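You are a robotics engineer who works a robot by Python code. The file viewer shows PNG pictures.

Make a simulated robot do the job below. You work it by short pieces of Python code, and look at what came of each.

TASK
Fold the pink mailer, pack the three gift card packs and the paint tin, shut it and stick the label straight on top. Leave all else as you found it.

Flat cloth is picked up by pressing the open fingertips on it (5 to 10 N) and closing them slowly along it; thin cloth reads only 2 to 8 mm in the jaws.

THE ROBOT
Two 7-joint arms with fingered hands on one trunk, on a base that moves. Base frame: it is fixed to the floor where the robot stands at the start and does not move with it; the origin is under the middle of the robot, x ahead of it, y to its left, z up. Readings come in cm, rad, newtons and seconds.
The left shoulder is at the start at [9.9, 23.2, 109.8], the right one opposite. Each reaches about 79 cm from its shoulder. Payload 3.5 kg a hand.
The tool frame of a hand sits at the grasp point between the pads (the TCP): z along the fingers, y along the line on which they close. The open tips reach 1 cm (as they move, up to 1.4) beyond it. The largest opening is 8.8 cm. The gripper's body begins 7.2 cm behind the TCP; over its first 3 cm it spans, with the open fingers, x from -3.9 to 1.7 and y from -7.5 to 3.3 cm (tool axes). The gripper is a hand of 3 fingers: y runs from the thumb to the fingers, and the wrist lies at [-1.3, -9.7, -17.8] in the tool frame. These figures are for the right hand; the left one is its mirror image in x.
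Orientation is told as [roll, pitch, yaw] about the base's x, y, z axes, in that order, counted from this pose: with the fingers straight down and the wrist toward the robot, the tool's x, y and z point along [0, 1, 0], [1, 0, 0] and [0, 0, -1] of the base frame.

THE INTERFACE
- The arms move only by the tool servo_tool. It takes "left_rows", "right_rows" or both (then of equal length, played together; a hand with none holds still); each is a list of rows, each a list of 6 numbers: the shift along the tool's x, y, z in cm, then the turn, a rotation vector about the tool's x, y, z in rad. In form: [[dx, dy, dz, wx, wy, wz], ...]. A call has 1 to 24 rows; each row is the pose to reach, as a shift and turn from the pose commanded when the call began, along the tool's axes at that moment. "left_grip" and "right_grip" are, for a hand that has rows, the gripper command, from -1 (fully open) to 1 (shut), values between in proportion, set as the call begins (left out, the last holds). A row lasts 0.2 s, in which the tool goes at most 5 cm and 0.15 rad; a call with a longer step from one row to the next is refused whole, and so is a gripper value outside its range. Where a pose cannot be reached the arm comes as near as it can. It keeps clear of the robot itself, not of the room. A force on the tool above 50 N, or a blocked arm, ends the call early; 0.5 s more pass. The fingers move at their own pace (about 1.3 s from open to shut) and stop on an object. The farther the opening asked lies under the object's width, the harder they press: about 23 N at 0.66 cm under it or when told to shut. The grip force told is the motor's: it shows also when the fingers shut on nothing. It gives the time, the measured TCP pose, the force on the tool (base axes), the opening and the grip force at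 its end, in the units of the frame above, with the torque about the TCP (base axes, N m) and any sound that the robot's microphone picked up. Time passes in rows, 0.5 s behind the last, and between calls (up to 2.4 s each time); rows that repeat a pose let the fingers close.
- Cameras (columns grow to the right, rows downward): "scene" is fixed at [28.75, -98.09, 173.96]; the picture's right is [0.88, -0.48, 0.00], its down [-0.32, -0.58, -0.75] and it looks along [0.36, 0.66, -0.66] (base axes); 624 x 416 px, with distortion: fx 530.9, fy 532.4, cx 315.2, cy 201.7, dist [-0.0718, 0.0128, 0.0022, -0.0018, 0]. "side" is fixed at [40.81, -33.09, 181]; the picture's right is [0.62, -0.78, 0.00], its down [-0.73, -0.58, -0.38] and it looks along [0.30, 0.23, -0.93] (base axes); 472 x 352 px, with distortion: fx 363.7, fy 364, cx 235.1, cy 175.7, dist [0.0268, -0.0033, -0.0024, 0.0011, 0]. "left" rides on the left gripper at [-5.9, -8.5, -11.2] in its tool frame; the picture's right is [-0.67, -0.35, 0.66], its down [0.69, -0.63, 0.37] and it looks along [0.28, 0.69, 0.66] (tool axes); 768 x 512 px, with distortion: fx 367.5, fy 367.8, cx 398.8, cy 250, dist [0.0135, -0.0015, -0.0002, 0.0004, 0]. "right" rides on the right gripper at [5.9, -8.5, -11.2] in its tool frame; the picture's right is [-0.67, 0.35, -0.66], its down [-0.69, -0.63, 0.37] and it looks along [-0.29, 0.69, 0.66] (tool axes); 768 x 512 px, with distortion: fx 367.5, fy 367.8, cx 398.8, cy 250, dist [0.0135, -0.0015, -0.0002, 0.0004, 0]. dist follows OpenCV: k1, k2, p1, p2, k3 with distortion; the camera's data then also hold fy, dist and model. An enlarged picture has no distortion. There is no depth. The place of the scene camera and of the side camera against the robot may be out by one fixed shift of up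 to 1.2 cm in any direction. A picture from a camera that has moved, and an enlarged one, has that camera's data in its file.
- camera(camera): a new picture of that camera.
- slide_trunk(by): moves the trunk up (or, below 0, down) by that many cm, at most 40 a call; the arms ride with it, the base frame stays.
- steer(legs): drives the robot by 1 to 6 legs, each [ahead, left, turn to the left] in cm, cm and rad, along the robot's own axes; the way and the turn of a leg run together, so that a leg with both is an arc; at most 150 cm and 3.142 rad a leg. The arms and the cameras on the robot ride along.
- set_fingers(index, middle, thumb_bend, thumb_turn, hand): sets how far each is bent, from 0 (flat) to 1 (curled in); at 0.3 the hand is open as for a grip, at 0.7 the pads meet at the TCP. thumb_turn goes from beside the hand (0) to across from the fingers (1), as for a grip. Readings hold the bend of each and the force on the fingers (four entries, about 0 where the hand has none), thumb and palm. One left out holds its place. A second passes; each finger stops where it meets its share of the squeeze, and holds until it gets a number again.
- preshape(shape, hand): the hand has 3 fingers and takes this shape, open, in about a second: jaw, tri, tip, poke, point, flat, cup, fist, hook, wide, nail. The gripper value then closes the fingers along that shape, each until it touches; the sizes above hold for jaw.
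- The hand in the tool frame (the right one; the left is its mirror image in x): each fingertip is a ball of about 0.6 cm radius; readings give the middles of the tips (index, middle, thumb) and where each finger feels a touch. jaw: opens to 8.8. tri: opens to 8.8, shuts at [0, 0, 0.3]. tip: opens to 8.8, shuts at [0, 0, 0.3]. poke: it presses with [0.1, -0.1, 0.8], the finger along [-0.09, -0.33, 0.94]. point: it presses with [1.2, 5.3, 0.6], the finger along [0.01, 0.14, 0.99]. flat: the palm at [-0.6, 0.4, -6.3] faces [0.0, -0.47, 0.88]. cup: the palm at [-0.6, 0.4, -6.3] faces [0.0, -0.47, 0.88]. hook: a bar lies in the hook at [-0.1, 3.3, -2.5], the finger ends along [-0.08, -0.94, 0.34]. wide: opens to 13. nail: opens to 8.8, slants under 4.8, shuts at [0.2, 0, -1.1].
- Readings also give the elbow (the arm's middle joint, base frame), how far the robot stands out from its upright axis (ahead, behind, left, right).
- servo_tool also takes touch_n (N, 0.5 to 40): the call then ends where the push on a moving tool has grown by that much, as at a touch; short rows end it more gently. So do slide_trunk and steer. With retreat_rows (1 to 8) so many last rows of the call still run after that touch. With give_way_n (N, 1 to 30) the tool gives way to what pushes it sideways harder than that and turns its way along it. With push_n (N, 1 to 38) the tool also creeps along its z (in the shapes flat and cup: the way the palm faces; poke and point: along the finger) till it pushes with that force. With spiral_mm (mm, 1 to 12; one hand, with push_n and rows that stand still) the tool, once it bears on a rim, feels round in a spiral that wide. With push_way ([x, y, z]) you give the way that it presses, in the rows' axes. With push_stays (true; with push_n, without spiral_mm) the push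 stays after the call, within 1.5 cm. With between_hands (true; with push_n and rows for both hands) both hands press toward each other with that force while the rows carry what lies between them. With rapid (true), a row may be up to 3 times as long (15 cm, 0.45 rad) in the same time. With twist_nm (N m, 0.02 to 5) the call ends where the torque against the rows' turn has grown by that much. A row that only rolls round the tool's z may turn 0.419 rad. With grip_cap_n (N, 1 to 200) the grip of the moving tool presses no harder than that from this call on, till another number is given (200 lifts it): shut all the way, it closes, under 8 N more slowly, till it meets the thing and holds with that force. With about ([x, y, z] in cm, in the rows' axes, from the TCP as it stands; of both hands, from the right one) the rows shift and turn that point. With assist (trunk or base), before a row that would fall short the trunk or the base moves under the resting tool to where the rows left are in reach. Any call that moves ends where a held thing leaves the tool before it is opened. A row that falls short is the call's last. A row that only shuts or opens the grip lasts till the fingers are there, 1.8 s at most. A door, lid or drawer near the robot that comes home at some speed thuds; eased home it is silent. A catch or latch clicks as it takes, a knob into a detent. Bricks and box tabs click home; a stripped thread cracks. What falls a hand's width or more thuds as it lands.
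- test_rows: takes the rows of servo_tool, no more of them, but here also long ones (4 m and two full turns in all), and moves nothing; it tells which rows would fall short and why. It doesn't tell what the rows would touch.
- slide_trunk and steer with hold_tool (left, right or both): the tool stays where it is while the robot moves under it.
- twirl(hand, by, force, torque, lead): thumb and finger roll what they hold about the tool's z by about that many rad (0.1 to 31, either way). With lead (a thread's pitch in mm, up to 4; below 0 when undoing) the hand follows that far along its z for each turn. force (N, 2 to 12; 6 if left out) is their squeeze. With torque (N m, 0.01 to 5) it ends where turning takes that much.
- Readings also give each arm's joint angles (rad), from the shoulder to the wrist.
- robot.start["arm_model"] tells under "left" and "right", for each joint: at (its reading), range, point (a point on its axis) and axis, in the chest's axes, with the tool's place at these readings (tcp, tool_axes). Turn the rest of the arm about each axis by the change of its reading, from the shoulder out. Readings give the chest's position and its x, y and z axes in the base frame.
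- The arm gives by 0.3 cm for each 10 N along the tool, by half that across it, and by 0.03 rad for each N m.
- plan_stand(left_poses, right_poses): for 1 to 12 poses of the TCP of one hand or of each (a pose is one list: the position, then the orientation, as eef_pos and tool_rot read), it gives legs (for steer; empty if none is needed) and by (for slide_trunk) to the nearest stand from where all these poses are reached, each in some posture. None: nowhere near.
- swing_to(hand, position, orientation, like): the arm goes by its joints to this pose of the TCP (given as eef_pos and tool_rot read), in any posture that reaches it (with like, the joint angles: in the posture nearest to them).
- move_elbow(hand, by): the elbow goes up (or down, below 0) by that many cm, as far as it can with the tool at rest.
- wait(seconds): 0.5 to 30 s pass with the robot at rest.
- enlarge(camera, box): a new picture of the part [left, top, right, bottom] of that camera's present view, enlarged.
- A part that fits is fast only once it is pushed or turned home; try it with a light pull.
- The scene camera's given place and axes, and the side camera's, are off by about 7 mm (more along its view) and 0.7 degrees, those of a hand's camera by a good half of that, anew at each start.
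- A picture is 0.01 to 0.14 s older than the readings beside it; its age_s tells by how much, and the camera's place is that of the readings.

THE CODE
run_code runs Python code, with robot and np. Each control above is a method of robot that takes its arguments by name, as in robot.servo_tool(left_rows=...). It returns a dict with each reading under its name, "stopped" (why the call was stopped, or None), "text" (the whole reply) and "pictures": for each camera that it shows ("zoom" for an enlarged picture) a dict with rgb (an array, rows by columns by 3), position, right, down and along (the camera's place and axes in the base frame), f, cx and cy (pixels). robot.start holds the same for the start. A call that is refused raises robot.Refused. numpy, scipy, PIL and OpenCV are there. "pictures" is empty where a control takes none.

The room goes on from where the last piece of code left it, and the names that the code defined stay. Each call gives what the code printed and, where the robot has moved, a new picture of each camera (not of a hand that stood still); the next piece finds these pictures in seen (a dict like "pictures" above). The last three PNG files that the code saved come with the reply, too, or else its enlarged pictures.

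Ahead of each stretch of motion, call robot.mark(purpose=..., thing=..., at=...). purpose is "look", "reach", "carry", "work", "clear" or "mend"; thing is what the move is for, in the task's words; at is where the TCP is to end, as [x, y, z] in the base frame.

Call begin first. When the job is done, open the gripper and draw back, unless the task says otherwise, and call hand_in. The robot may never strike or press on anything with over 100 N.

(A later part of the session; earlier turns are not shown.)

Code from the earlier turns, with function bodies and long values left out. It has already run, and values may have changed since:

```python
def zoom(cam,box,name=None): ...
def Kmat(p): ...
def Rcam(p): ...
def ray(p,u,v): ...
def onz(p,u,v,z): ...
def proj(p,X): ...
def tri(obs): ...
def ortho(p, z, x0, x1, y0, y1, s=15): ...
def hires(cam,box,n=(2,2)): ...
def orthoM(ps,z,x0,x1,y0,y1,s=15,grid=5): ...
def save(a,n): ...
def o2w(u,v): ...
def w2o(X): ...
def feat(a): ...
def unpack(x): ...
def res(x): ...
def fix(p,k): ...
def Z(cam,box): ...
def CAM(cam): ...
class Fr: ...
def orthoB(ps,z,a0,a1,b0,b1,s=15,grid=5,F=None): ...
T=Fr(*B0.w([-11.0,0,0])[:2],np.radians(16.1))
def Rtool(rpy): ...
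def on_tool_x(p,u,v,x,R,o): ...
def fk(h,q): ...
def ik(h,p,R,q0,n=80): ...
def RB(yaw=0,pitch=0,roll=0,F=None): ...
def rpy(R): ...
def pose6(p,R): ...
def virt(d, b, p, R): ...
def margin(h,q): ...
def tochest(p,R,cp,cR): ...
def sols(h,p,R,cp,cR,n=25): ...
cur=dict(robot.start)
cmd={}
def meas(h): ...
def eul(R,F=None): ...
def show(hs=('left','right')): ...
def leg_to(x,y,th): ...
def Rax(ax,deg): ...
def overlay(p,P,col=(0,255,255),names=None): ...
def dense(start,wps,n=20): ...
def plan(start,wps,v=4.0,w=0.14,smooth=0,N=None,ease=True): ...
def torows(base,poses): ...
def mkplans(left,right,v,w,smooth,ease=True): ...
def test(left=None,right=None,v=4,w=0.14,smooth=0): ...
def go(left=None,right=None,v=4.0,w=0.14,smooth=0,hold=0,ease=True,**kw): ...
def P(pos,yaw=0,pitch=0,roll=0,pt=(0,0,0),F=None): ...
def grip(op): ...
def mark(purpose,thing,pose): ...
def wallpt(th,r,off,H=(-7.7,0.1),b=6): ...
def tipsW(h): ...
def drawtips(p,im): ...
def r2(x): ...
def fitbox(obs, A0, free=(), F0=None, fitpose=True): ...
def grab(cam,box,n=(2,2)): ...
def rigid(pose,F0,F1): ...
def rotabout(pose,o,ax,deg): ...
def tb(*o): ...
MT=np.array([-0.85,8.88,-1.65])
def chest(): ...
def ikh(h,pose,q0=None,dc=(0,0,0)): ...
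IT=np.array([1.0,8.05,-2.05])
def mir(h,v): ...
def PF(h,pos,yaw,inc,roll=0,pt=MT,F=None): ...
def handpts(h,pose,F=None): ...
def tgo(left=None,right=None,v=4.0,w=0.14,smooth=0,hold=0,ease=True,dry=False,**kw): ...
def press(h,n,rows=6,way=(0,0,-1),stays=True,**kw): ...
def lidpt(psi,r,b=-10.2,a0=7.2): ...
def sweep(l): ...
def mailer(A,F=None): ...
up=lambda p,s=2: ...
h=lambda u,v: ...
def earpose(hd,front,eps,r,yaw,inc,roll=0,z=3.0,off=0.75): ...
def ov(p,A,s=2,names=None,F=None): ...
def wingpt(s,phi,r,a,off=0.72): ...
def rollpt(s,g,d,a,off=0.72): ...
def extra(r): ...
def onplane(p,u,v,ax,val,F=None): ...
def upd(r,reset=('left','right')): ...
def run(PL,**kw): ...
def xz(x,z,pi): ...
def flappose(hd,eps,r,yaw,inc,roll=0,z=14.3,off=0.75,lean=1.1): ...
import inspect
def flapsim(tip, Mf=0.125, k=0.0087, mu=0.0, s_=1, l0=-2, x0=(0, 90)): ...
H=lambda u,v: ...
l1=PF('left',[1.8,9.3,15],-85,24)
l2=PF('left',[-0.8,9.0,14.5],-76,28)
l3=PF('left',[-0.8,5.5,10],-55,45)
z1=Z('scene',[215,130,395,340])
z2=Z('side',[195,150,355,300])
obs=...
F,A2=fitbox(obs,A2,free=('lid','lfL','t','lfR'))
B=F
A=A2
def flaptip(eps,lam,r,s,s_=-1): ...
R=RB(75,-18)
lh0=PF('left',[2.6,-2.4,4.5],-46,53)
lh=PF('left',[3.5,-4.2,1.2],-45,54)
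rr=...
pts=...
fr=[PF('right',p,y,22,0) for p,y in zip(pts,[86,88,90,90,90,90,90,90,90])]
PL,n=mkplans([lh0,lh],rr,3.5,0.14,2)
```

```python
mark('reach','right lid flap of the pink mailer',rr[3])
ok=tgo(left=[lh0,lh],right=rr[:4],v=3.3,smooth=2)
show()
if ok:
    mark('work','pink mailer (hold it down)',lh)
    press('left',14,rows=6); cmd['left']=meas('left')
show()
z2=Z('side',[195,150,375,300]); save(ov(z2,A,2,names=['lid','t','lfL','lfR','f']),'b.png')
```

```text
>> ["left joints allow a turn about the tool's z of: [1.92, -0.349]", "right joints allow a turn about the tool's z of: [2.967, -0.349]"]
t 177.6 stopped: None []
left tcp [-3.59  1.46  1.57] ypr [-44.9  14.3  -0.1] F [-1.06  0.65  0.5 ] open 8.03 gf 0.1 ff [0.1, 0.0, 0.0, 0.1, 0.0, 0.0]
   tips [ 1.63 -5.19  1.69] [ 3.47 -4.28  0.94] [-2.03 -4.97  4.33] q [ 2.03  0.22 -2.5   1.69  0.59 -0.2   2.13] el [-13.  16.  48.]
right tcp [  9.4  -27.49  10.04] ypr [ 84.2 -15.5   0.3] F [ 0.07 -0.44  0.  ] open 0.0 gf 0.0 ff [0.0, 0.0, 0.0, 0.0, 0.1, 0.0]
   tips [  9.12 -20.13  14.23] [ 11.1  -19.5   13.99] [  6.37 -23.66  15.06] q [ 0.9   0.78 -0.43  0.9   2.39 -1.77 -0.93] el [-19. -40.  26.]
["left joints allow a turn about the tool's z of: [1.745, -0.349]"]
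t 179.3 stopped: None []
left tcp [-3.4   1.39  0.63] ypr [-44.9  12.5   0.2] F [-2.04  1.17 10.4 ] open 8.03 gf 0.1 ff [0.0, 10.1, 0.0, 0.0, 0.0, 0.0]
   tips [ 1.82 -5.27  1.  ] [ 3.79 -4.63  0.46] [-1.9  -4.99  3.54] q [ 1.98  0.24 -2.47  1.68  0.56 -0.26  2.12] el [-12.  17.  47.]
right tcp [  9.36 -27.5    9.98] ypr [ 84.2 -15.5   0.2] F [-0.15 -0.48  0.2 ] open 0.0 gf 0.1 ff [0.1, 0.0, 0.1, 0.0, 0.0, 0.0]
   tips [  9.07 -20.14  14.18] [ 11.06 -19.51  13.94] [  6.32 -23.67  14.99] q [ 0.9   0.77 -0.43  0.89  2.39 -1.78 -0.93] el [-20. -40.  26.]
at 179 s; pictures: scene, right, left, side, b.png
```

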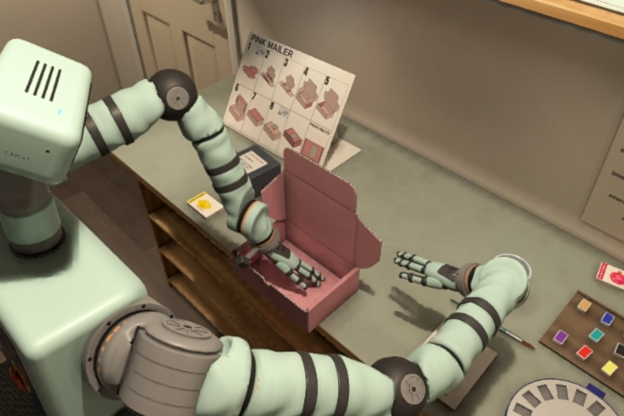

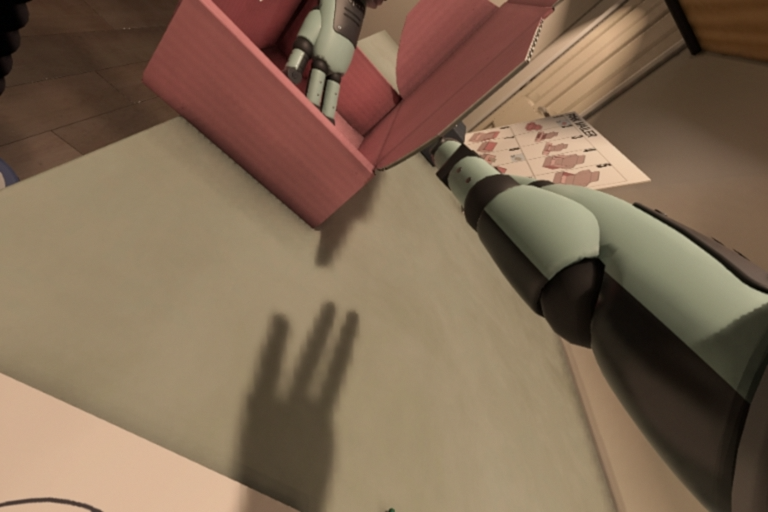

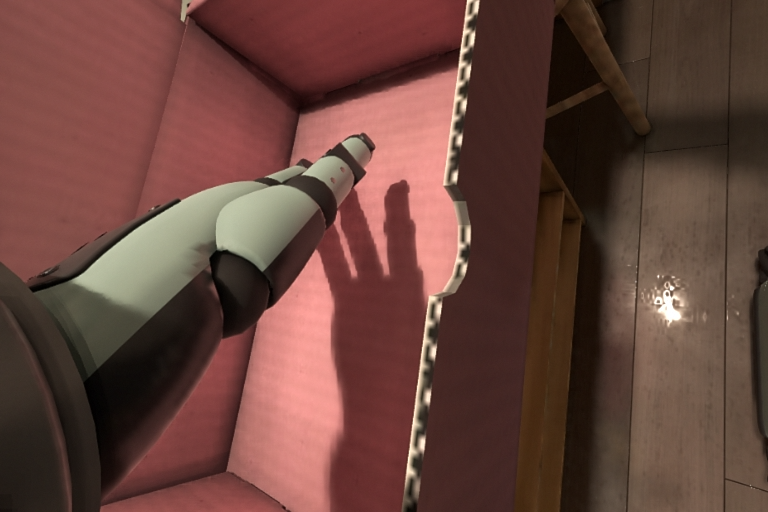

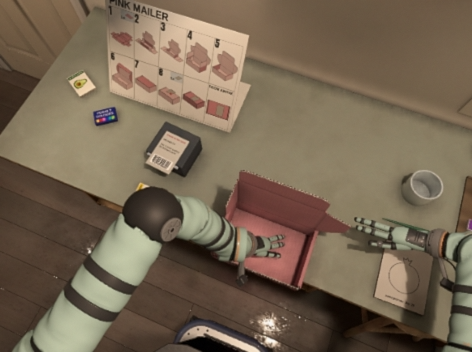

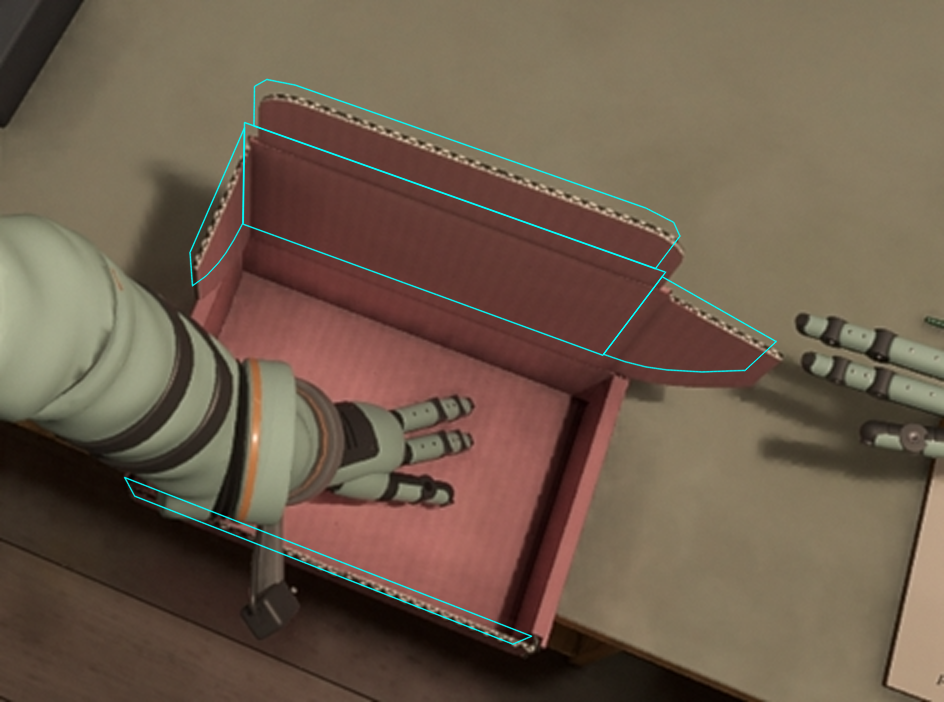

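```python
pr=CAM('right')
obs=[(z2,H(533,649),'f',3),(z2,H(667,289),'lid',3),(z2,H(250,138),'lid',2),(z2,H(195,270),'lfL',6),(z2,H(780,357),'lfR',6),(z2,H(400,134),'t',(4,5)),(z2,H(600,206),'t',(4,5)),
     (pr,(317,229),'sR',1),(pr,(143,78),'sR',0),(pr,(375,170),'sR',2)]
F,A2=fitbox(obs,A,free=('lid','lfL','lfR'))
print(B.l(F.o),np.degrees(F.th-B.th))
B=F; A=A2
fr=[PF('right',(11,-15.4,14.2),85,22)]+[PF('right',p,y,22,0) for p,y in zip(pts,[86,88,90,90,90,90,90,90,90])]
cmd['right']=meas('right')
mark('work','right lid flap of the pink mailer',fr[-1])
ok=tgo(right=fr[:7],v=1.15,smooth=1)
show()
z1=Z('scene',[235,130,415,340]); z2=Z('side',[195,150,375,300])
A2=dict(A,lid=10,lfR=80)
save(ov(z1,A2,2,names=['lid','t','lfL','lfR','f']),'a.png'); save(ov(z2,A2,2,names=['lid','t','lfL','lfR','f']),'b.png')
```

```text
pose in T [4.66 0.51] 1.3 {'lid': 2.3, 'lfL': 88.0, 'lfR': 4.1} rms 0.129
[-0.27 -0.39  0.  ] -0.06860796754392519
>> ["right joints allow a turn about the tool's z of: [2.618, -3.316]"]
t 182.2 stopped: None []
left tcp [-2.95  1.66  0.78] ypr [-44.7  11.6   0.2] F [-1.55  0.07 15.2 ] open 8.03 gf 0.1 ff [0.1, 14.3, 0.0, 0.1, 0.0, 0.0]
   tips [ 2.29 -4.96  1.29] [ 4.11 -4.02  0.53] [-1.46 -4.68  3.78] q [ 1.97  0.26 -2.46  1.68  0.56 -0.28  2.12] el [-12.  18.  46.]
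right tcp [  1.92 -20.11   9.67] ypr [ 89.  -18.2   0.2] F [ 3.1  -3.48  0.3 ] open 0.0 gf 0.2 ff [0.1, 3.6, 0.1, 0.0, 0.0, 0.0]
   tips [  0.94 -13.04  14.27] [  3.22 -12.22  13.93] [ -1.44 -16.79  14.84] q [ 0.65  0.82 -0.41  1.42  2.32 -1.6  -0.79] el [-25. -43.  23.]
at 182 s; pictures: scene, right, side, a.png, b.png
```

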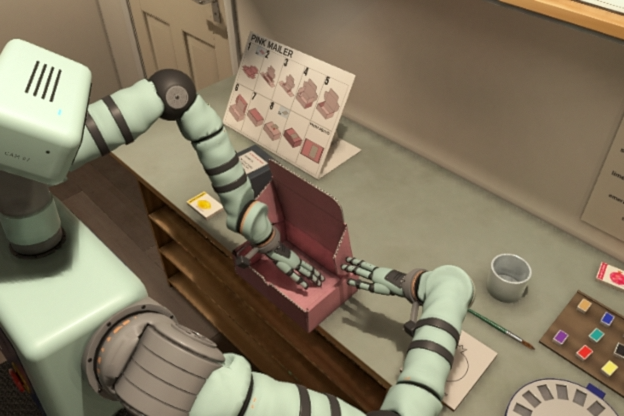

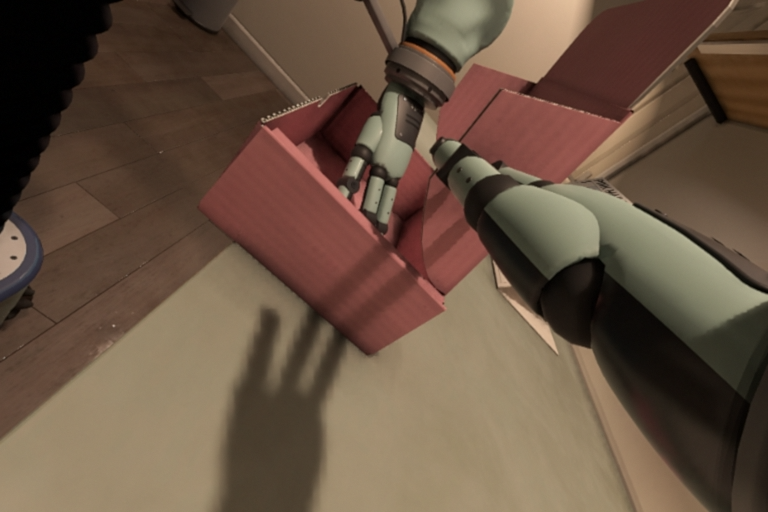

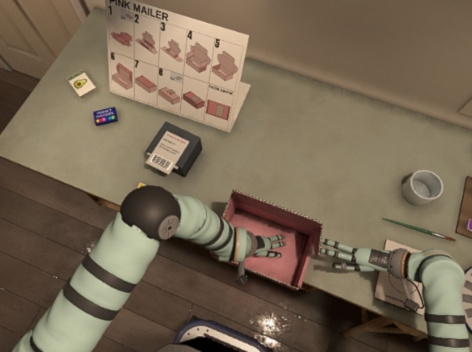

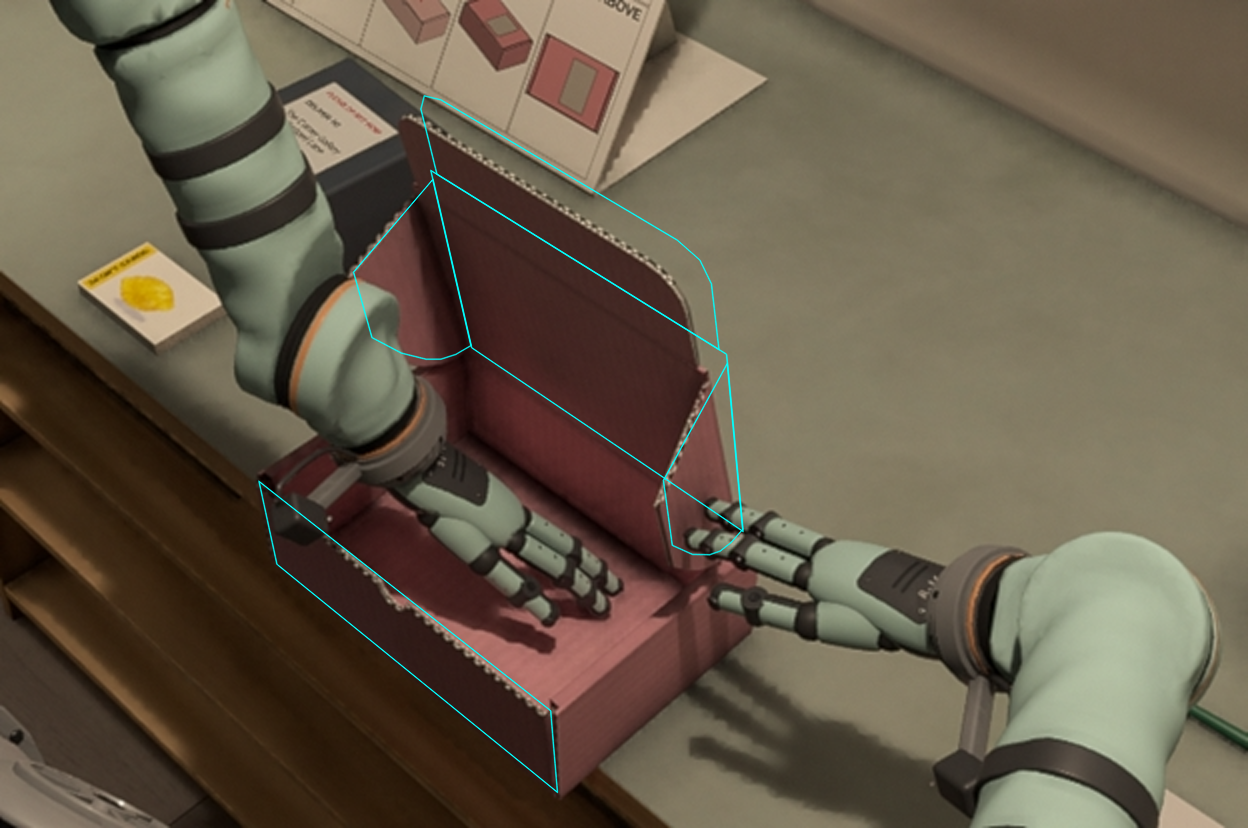

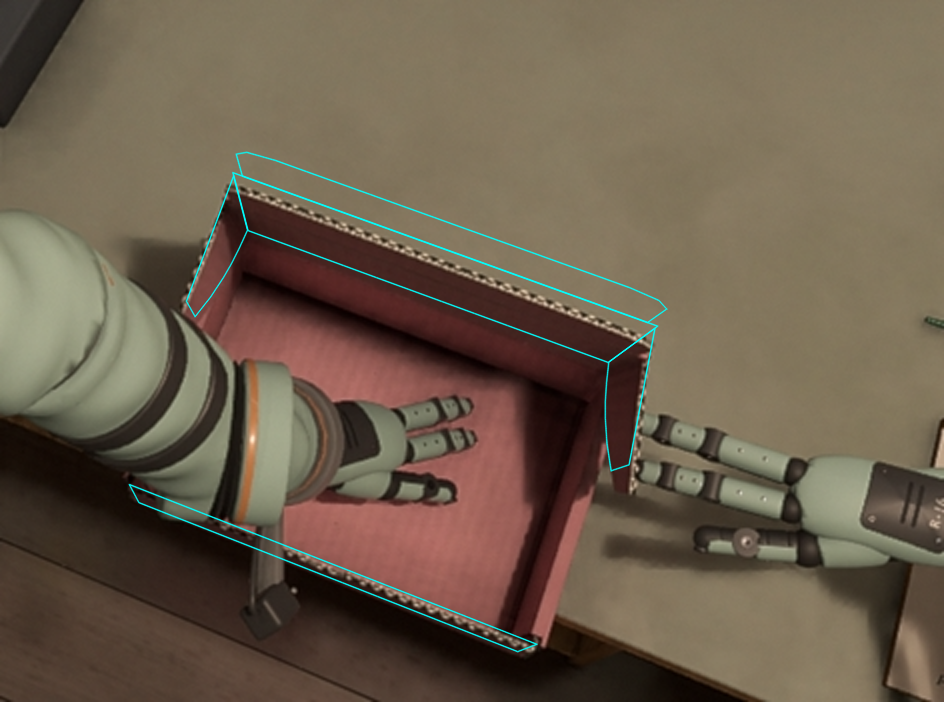

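```python
fr2=[PF('right',p,90,22,0) for p in [(2.3,-11.2,14.1),(2.7,-9.9,14.4),(3.5,-8.9,14.6)]]
ok=tgo(right=fr2,v=1.0,smooth=1)
show()
z1=Z('scene',[235,130,415,340]); z2=Z('side',[195,150,375,300])
A2=dict(A,lid=2,lfR=120)
save(ov(z1,A2,2,names=['lid','t','lfL','lfR','f']),'a.png'); save(ov(z2,A2,2,names=['lid','t','lfL','lfR','f']),'b.png')
```

```text
>> ["right joints allow a turn about the tool's z of: [2.618, -3.491]"]
t 183.8 stopped: None []
left tcp [-2.96  1.68  0.77] ypr [-44.9  11.7   0.3] F [-0.44 -0.39 13.8 ] open 8.03 gf 0.1 ff [0.1, 13.9, 0.0, 0.0, 0.0, 0.0]
   tips [ 2.26 -4.97  1.26] [ 4.1  -4.03  0.62] [-1.49 -4.68  3.75] q [ 1.97  0.26 -2.46  1.68  0.56 -0.27  2.12] el [-12.  18.  46.]
right tcp [  2.42 -16.73  10.52] ypr [ 89.6 -18.2  -0.1] F [-1.  -2.2 -0.5] open 0.0 gf 0.0 ff [0.0, 2.2, 0.0, 0.1, 0.1, 0.0]
   tips [ 1.45 -9.66 15.12] [ 3.01 -8.71 14.8 ] [ -0.99 -13.44  15.67] q [ 0.7   0.77 -0.44  1.44  2.27 -1.56 -0.74] el [-24. -41.  22.]
at 184 s; pictures: scene, right, side, a.png, b.png
```

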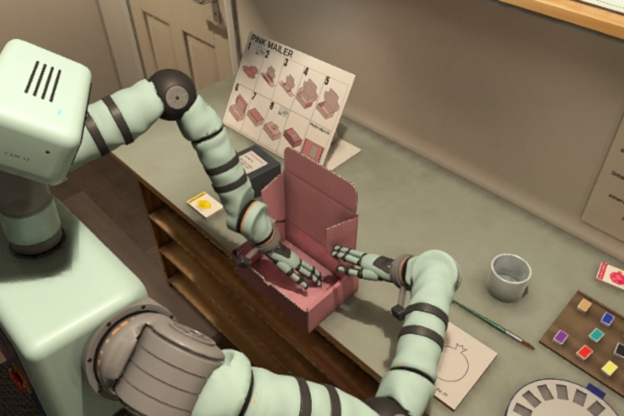

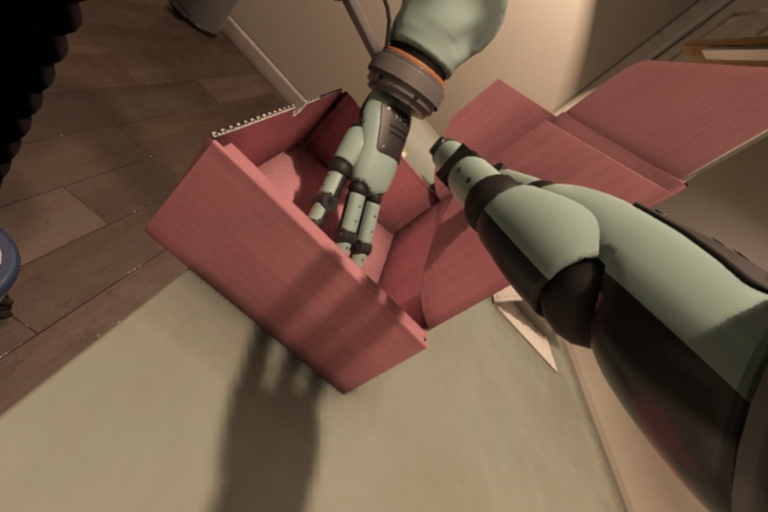

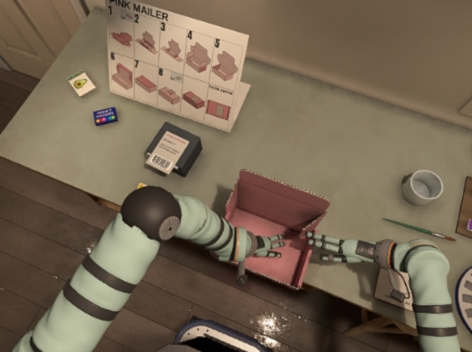

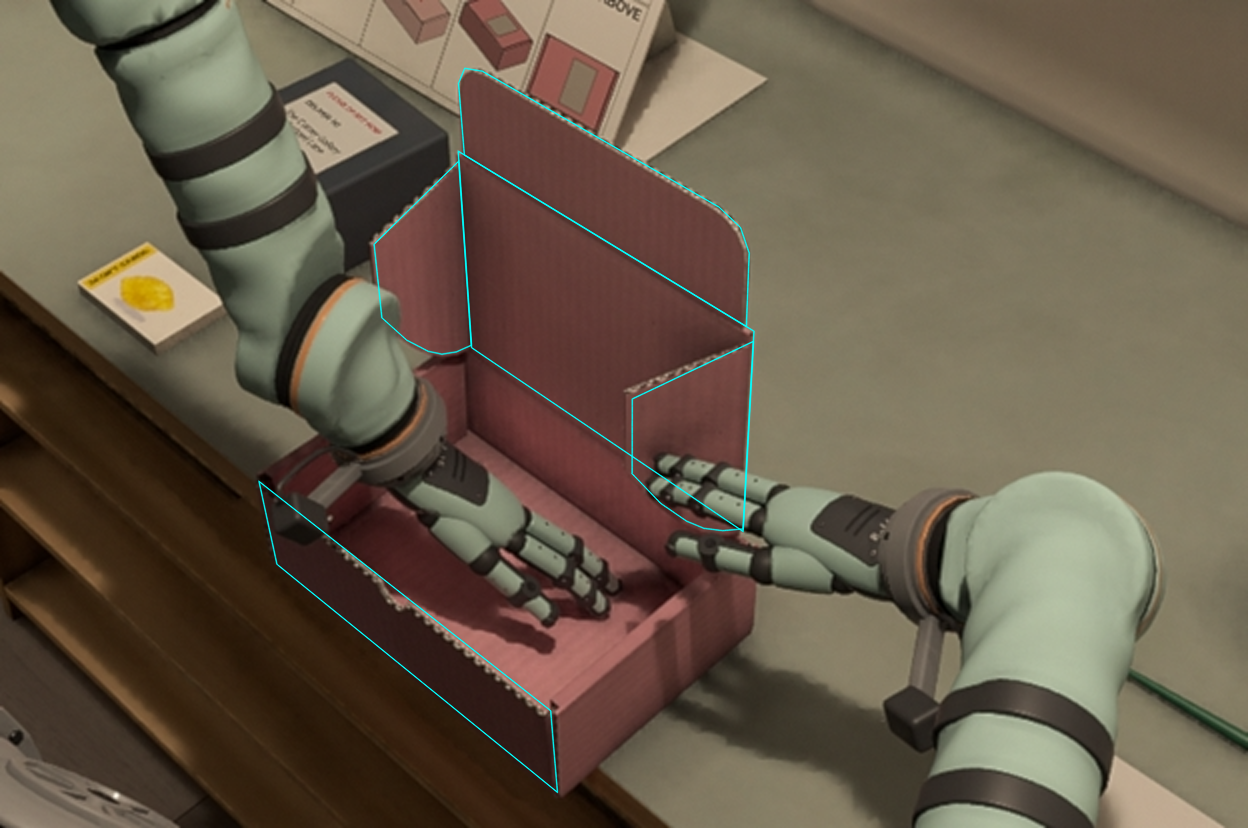

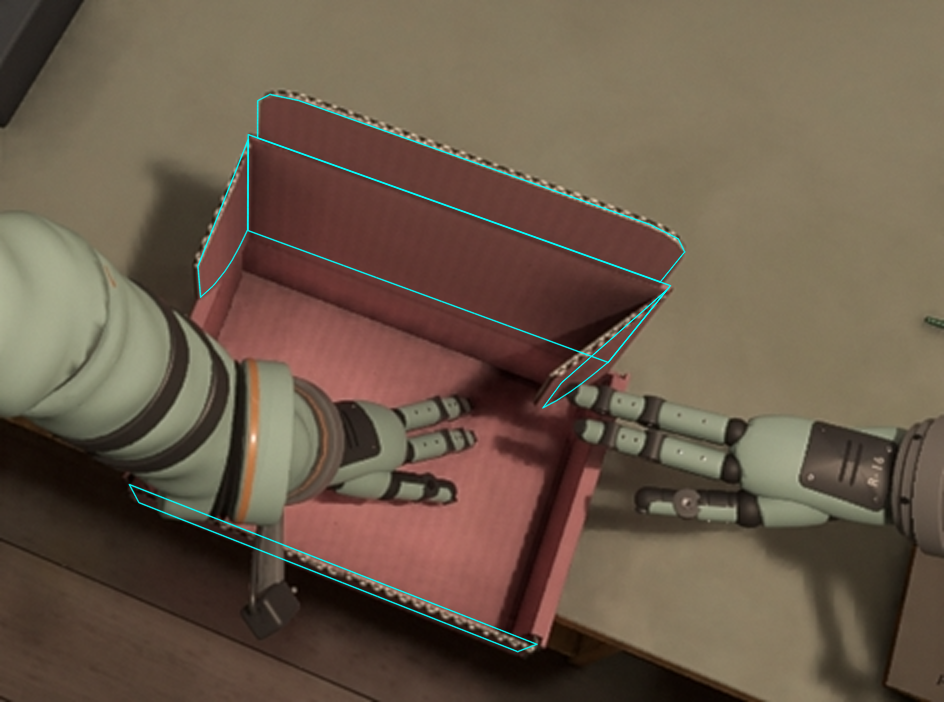

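```python
ok=tgo(right=[PF('right',(3.85,-8.5,14.7),90,22,0)],v=0.6)
rq=[PF('right',[1.8,-9.8,15],85,24),PF('right',[-0.8,-10.2,15],76,26),PF('right',[-3,-15,16],55,32)]
mark('clear','right lid flap of the pink mailer',rq[-1])
ok=tgo(right=rq,v=2.2,smooth=2)
show()
z1=Z('scene',[235,130,415,340]); z2=Z('side',[195,150,375,300])
A2=dict(A,lid=2,lfR=86,lfL=86)
save(ov(z1,A2,2,names=['lid','t','lfL','lfR','f']),'a.png'); save(ov(z2,A2,2,names=['lid','t','lfL','lfR','f']),'b.png')
```

```text
>> ["right joints allow a turn about the tool's z of: [2.618, -3.491]"]
>> ["right joints allow a turn about the tool's z of: [1.571, -4.363]"]
t 187.5 stopped: None []
left tcp [-2.92  1.67  0.8 ] ypr [-44.9  11.5   0.2] F [-0.14 -0.79 15.9 ] open 8.03 gf 0.0 ff [0.0, 14.8, 0.0, 0.1, 0.0, 0.1]
   tips [ 2.3  -4.98  1.32] [ 4.14 -4.09  0.55] [-1.45 -4.68  3.81] q [ 1.97  0.26 -2.46  1.68  0.56 -0.27  2.12] el [-12.  18.  46.]
right tcp [ -8.61 -21.5   13.29] ypr [54.8 -8.1  0.1] F [ 0.32 -0.31  0.1 ] open 0.0 gf 0.0 ff [0.0, 0.1, 0.0, 0.0, 0.0, 0.1]
   tips [ -4.97 -14.57  16.59] [ -2.9  -14.98  16.18] [ -9.04 -16.17  17.8 ] q [ 0.22  1.15 -0.25  2.25  1.62 -1.13  0.11] el [-36. -51.  26.]
at 187 s; pictures: scene, right, side, a.png, b.png
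```

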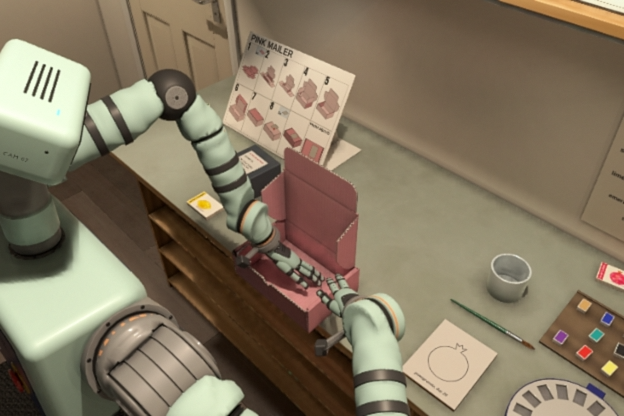

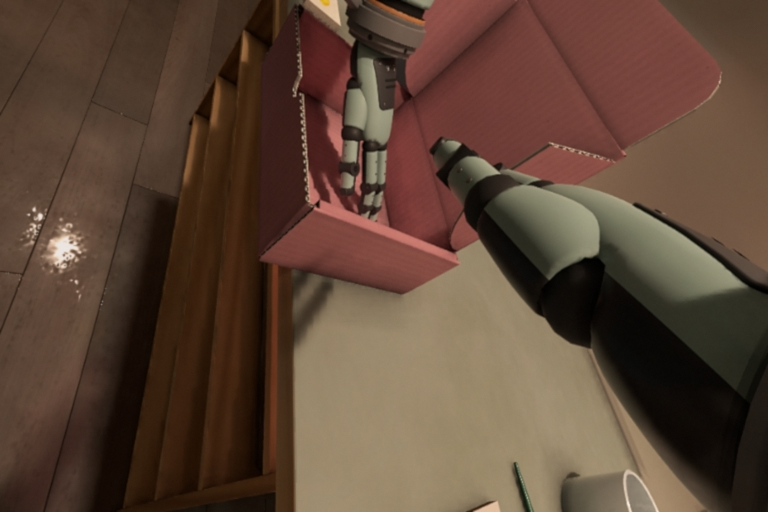

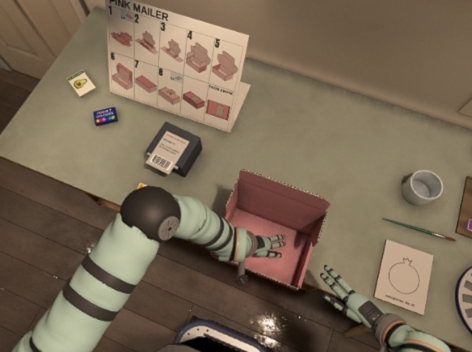

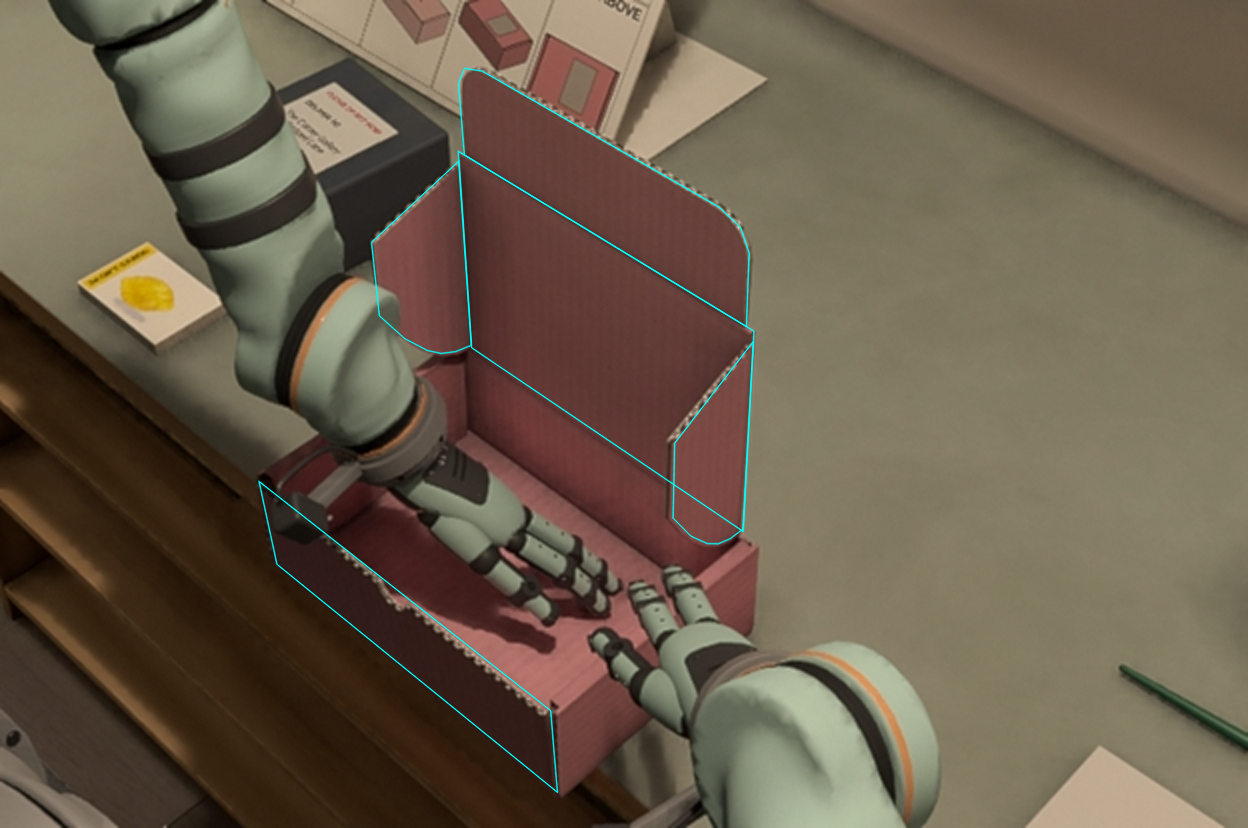

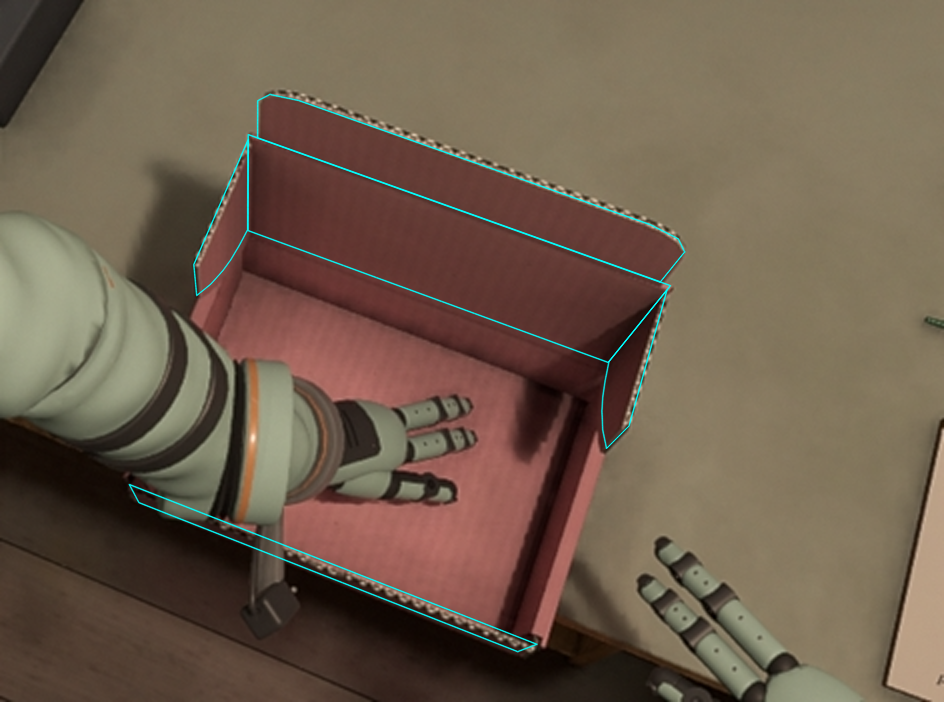

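```python
A=dict(A2,lfR=87)
sa=Z('side',[55,62,135,132]); ca=Z('scene',[170,95,250,150]); cp=Z('scene',[564,245,624,300])
save(up(sa,2),'a.png'); save(up(ca,2),'b.png'); save(up(cp,2),'c.png')
```

```text
at 187 s; pictures: a.png, b.png, c.png
```

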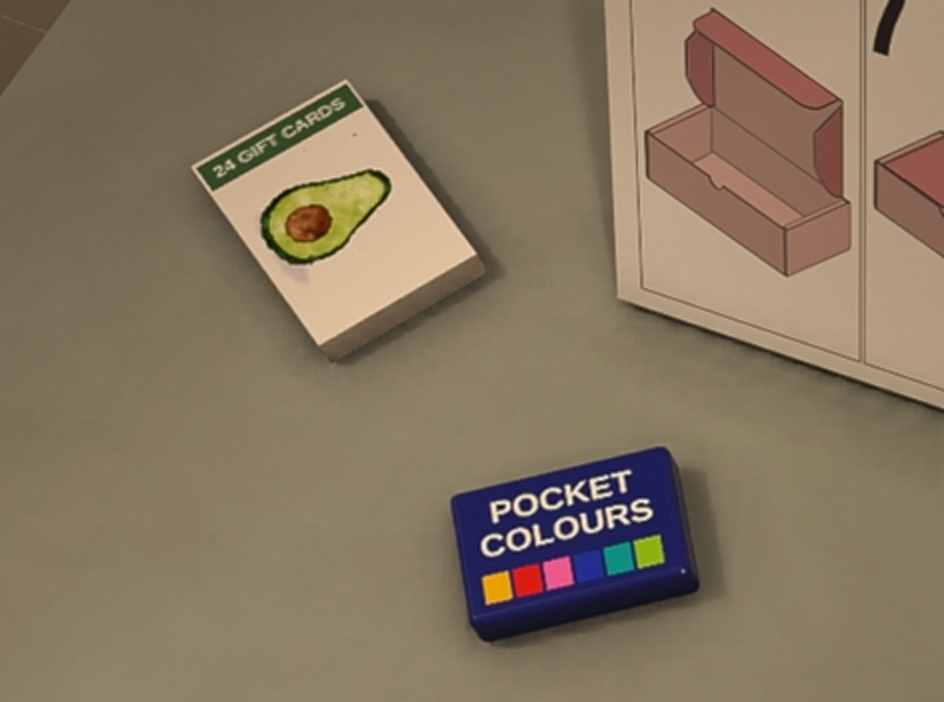

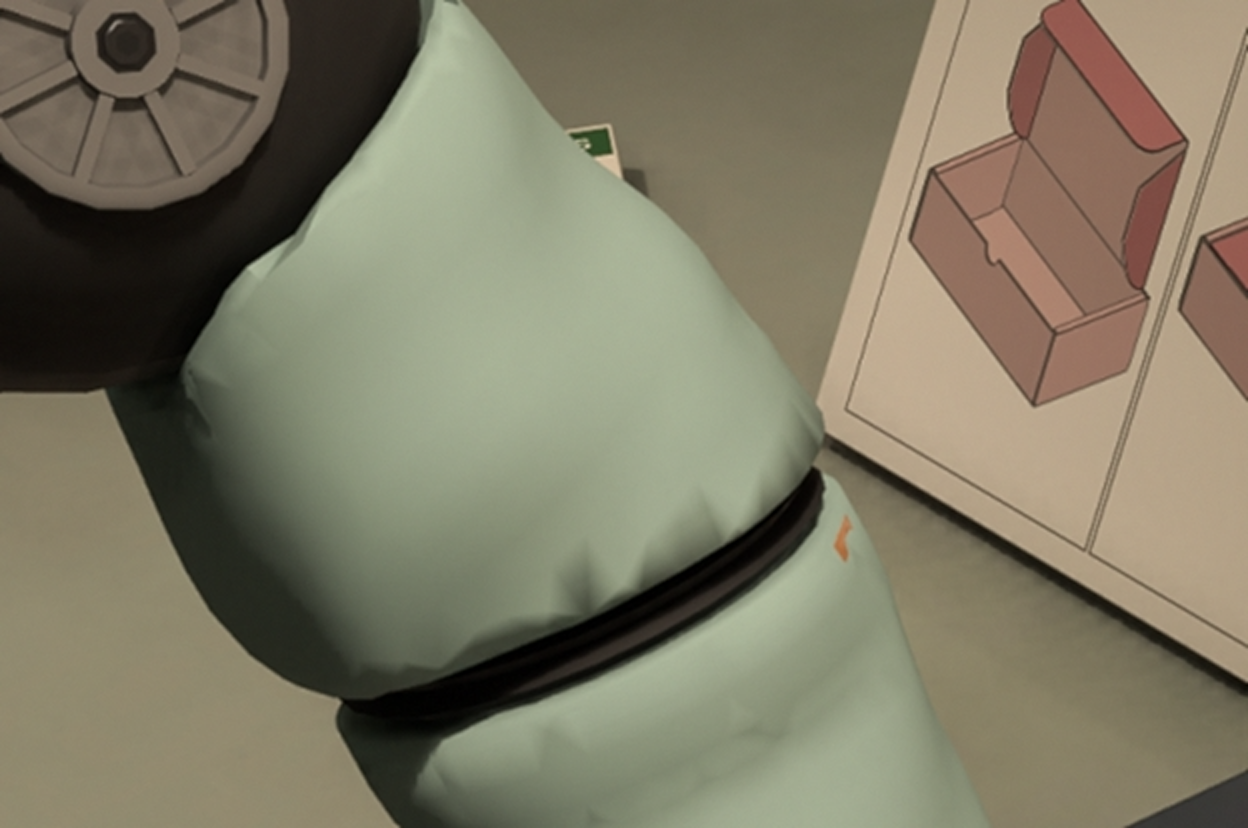

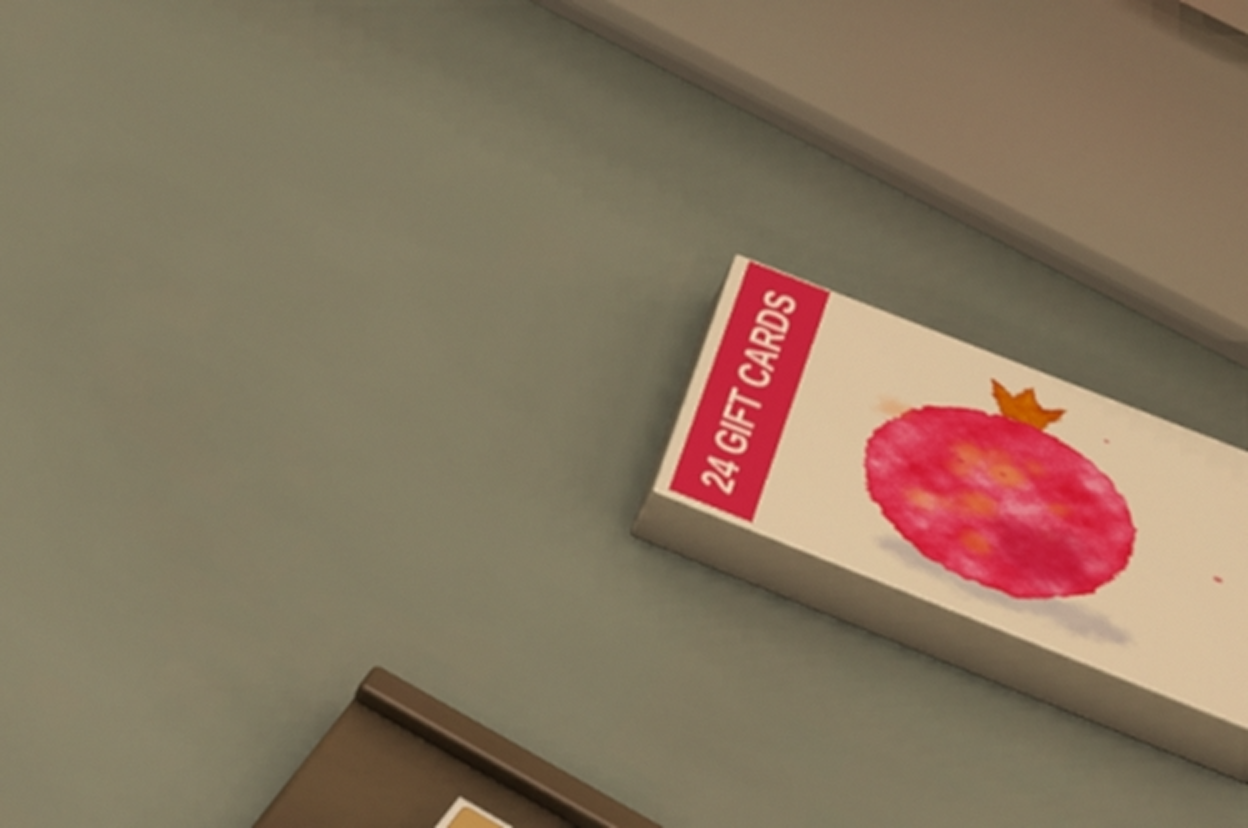

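```python
def on(p,u,v,z,s=2): return T.l(onz(p,(u+0.5)/s-0.5,(v+0.5)/s-0.5,80+z))
def hgt(p,top,bot,s=2):
    b=on(p,*bot,0,s); best=min(np.arange(0.5,3,0.02),key=lambda z:np.linalg.norm(on(p,*top,z,s)[:2]-b[:2])); return best,np.linalg.norm(on(p,*top,best,s)[:2]-b[:2])
print('h avo',hgt(sa,(475,253),(486,272)),hgt(sa,(318,346),(332,363)),'pom',hgt(cp,(653,490),(631,534)))
def rect(p,pts,z,s=2):
    X=np.array([on(p,u,v,z,s)[:2] for u,v in pts]); print(X.round(2).tolist())
    e=[X[(i+1)%4]-X[i] for i in range(4)]
    print(' c',X.mean(0).round(2),'len',[round(np.linalg.norm(x),2) for x in e],'ang',[round(np.degrees(np.arctan2(x[1],x[0])),1) for x in e]); return X
av=rect(sa,[(191,166),(347,79),(475,253),(318,346)],1.6)
tn=rect(sa,[(447,495),(668,445),(692,573),(470,622)],1.8)
for u,v in [(738,254),(653,490),(1247,730),(1247,451)]: print(on(cp,u,v,1.6).round(2))
print(on(cp,376,668,1.8).round(1),on(cp,660,825,1.8).round(1), on(cp,530,0,0).round(1),on(cp,1247,368,0).round(1))
```

```text
h avo (np.float64(1.0400000000000005), np.float64(0.009530111471396438)) (np.float64(1.0200000000000005), np.float64(0.05960726002555281)) pom (np.float64(1.0400000000000005), np.float64(0.01864067786078583))
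[[31.5, 79.56], [36.46, 76.65], [32.06, 69.17], [27.04, 72.01]]
 c [31.76 74.35] len [np.float64(5.75), np.float64(8.67), np.float64(5.76), np.float64(8.77)] ang [np.float64(-30.4), np.float64(-120.5), np.float64(150.5), np.float64(59.5)]
[[23.71, 65.18], [27.96, 59.65], [24.15, 56.65], [20.01, 62.16]]
 c [23.95 60.91] len [np.float64(6.97), np.float64(4.85), np.float64(6.9), np.float64(4.78)] ang [np.float64(-52.5), np.float64(-141.8), np.float64(126.9), np.float64(39.2)]
[ 58.03 -47.97   1.6 ]
[ 52.36 -49.06   1.6 ]
[ 53.92 -57.22   1.6 ]
[ 59.44 -55.17   1.6 ]
[ 45.9 -47.6   1.8] [ 45.9 -51.8   1.8] [ 63. -43.   0.] [ 63.  -54.4   0. ]
at 187 s; pictures: none, as the robot has not moved
```

```python
av=rect(sa,[(191,166),(347,79),(475,253),(318,346)],1.04)
print('tin h',hgt(sa,(692,573),(700,590)),hgt(sa,(470,622),(483,644)))
pm=np.array([on(cp,u,v,1.04)[:2] for u,v in [(738,254),(653,490),(1247,730),(1247,451)]]); print(pm.round(2))
d=(pm[2]-pm[1])/np.linalg.norm(pm[2]-pm[1]); pc_=(pm[0]+pm[1])/2+d*4.375; pyaw=np.degrees(np.arctan2(d[1],d[0]))+90; print(pc_,pyaw)
print({k:cur[k] for k in cur if not k.startswith(('left','right')) and k not in('pictures','text')})
def stand(left=None,right=None):
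    kw={}
    if left: kw['left_poses']=[pose6(*q) if len(inspect.signature(pose6).parameters)>1 else pose6(q) for q in left]
    if right: kw['right_poses']=[pose6(*q) if len(inspect.signature(pose6).parameters)>1 else pose6(q) for q in right]
    r=robot.plan_stand(**kw); print(r['text'][:600]); return r
gp=P([*pc_,1.3],pyaw,0,F=T); gp2=P([*pc_,6],pyaw,0,F=T)
r=stand(right=[gp,gp2])
```

```text
[[31.77, 80.01], [36.75, 77.08], [32.33, 69.56], [27.29, 72.42]]
 c [32.04 74.77] len [np.float64(5.78), np.float64(8.72), np.float64(5.8), np.float64(8.82)] ang [np.float64(-30.4), np.float64(-120.5), np.float64(150.5), np.float64(59.5)]
tin h (np.float64(1.0000000000000004), np.float64(0.05169078840438483)) (np.float64(1.3000000000000007), np.float64(0.06499823666568014))
[[ 58.67 -47.91]
 [ 52.96 -48.99]
 [ 54.53 -57.21]
 [ 60.09 -55.15]]
[ 56.63 -52.75] 10.840704334851836
{'stopped': None, 't': 187.5, 'trunk travel left (down, up)': [-26.4, 19.1], 'robot x, y, heading': [15.58, -40.62, 0.299], 'stands out': [51.9, 25.1, 30.4, 58.7], 'chest position': [15.95, -40.55, 118.67], 'chest axes': [[0.9499, 0.2966, -0.0986], [-0.2979, 0.9546, 0.0014], [0.0945, 0.0281, 0.9951]], 'arm_model': {'left': {'at': [2.02528, 0.75643, -1.076, 1.70571, 2.02668, -2.1307, 2.07904], 'range': [[-1.15192, 2.96706], [-0.40143, 2.56563], [-2.56563, 2.56563], [0.03491, 2.51327], [-2.86234, 2.86234], [-2.86234, 2.86234], [-3.00197, 3.00197]], 'point': [[3.64, 17.42, 0.04], [5.42, 23.31, 2.78], [12.69, 26.07, 7.38], [30.06, 29.81, 19.08], [32.68, 21.51, 23.11], [33.25, 2.78, 28.3], [37.47, 2.78, 24.76]], 'axis': [[0.0007, -0.9557, -0.2945], [-0.4417, -0.2645, 0.8573], [-0.805, -0.305, -0.5089], [0.5768, -0.2017, -0.7916], [-0.0293, 0.9633, -0.2667], [-0.8693, 0.4211, -0.2591], [-0.7664, 0.0009, 0.6423]],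 'slides': [False, False, False, False, False, False, False], 'tcp': [46.7, 1.49, 13.16], 'tool_axes': [[0.0, 1.0, -0.0013], [0.9742, 0.0003, 0.2255], [0.2255, -0.0013, -0.9742]]}, 'right': {'at': [0.39619, 2.56406, -0.73025, 2.43089, 0.87773, -0.14294, 1.52838], 'range': [[-1.15192, 2.96706], [-0.40143, 2.56563], [-2.56563, 2.56563], [0.03491, 2.51327], [-2.86234, 2.86234], [-2.86234, 2.86234], [-3.00197, 3.00197]], 'point': [[3.63, -17.18, 0.08], [4.39, -23.88, 0.24], [2.14, -28.93, 7.38], [-0.56, -42.06, 23.9], [7.92, -43.01, 19.51], [22.82, -40.63, 7.26], [27.04, -40.63, 3.73]], 'axis': [[-0.0012, -0.955, 0.2965], [-0.9214, -0.1142, -0.3715], [-0.2493, -0.5597, 0.7903], [0.3924, 0.6877, 0.6108], [0.7666, 0.1225, -0.6304], [0.9391, -0.0349, 0.3418], [0.7664, -0.0006, -0.6424]], 'slides': [False, False, False, False, False, False, False], 'tcp': [36.27, -39.38, -7.88], 'tool_axes': [[-0.0011, 1.0, -0.0022], [0.9743, 0.0016, 0.2254], [0.2254, -0.0019, -0.9743]]}}, 'stopped in row 6 (right hand)': "the force on the tool changed by as much as was asked; the commanded pose now lies on the row's line, as far along as the tool got", 'stopped in row 1 (right hand)': 'the held thing left the tool; the commanded pose is now the measured one', 'taken': '', 'stopped in row 2 (right hand)': 'the held thing left the tool; the commanded pose is now the measured one'}
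legs: [[22.5, -30.0, 0.0], [0.0, 0.0, 0.524]]
by: -10.0
at 187 s; pictures: scene, side
```

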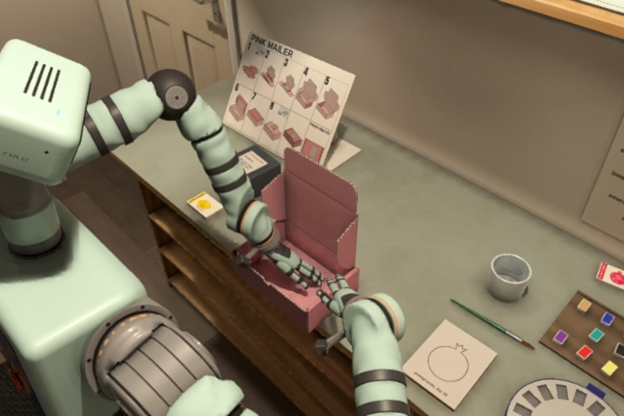

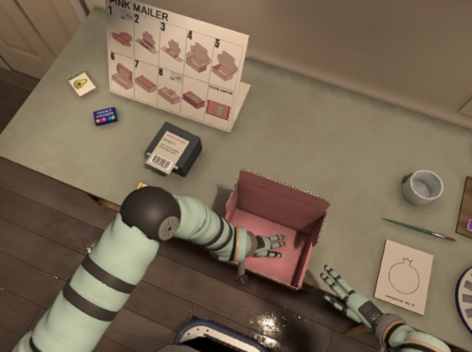

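```python
print(robot.start['chest position'],robot.start['chest axes'],robot.start['stands out'],robot.start['trunk travel left (down, up)'])
for a in (24,28,32,36,40,44,48,52):
    q=P([a,-20,1.3],10,0,F=T)
    r=robot.test_rows(right_rows=torows(cmd['right'],[q])); print(a,r['text'].split('\n')[0][:420])
ps=CAM('side'); zb=Z('side',[150,270,330,352]); save(up(zb,2),'a.png')
```

```text
[3.96, -0.15, 108.27] [[0.9747, 0.0002, -0.2236], [0.0, 1.0, 0.0011], [0.2236, -0.0011, 0.9747]] [59.2, 23.2, 35.7, 49.7] [-16.4, 29.0]
24 every row is in reach
28 every row is in reach
32 right hand would fall short: row 1 (row 1: the arm is stretched; short by 3.0 cm and 0.07 rad; the last pose is in reach with the trunk moved by -15.0 cm; with assist the robot looks for a place from which the rows are in reach)
36 right hand would fall short: row 1 (row 1: the arm is stretched; short by 6.9 cm and 0.14 rad; the last pose is in reach with the trunk moved by -20.0 cm; with assist the robot looks for a place from which the rows are in reach)
40 right hand would fall short: row 1 (row 1: the arm is stretched; short by 10.9 cm and 0.192 rad; the last pose is in reach with the trunk moved by -20.0 cm; with assist the robot looks for a place from which the rows are in reach)
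44 right hand would fall short: row 1 (row 1: the arm is stretched; short by 14.9 cm and 0.244 rad; the last pose is in reach with the trunk moved by -25.0 cm; with assist the robot looks for a place from which the rows are in reach)
48 right hand would fall short: row 1 (row 1: the arm is stretched; short by 19.0 cm and 0.297 rad; no clear posture reaches the last pose from here; it does with the base 20.0 cm ahead and 0.0 to the left and the trunk moved by -15.0; with assist the robot looks for a place from which the rows are in reach)
52 right hand would fall short: row 1 (row 1: the arm is stretched; short by 23.0 cm and 0.332 rad; no clear posture reaches the last pose from here; it does with the base 20.0 cm ahead and 0.0 to the left and the trunk moved by -15.0; with assist the robot looks for a place from which the rows are in reach)
at 187 s; pictures: scene, side, a.png
```

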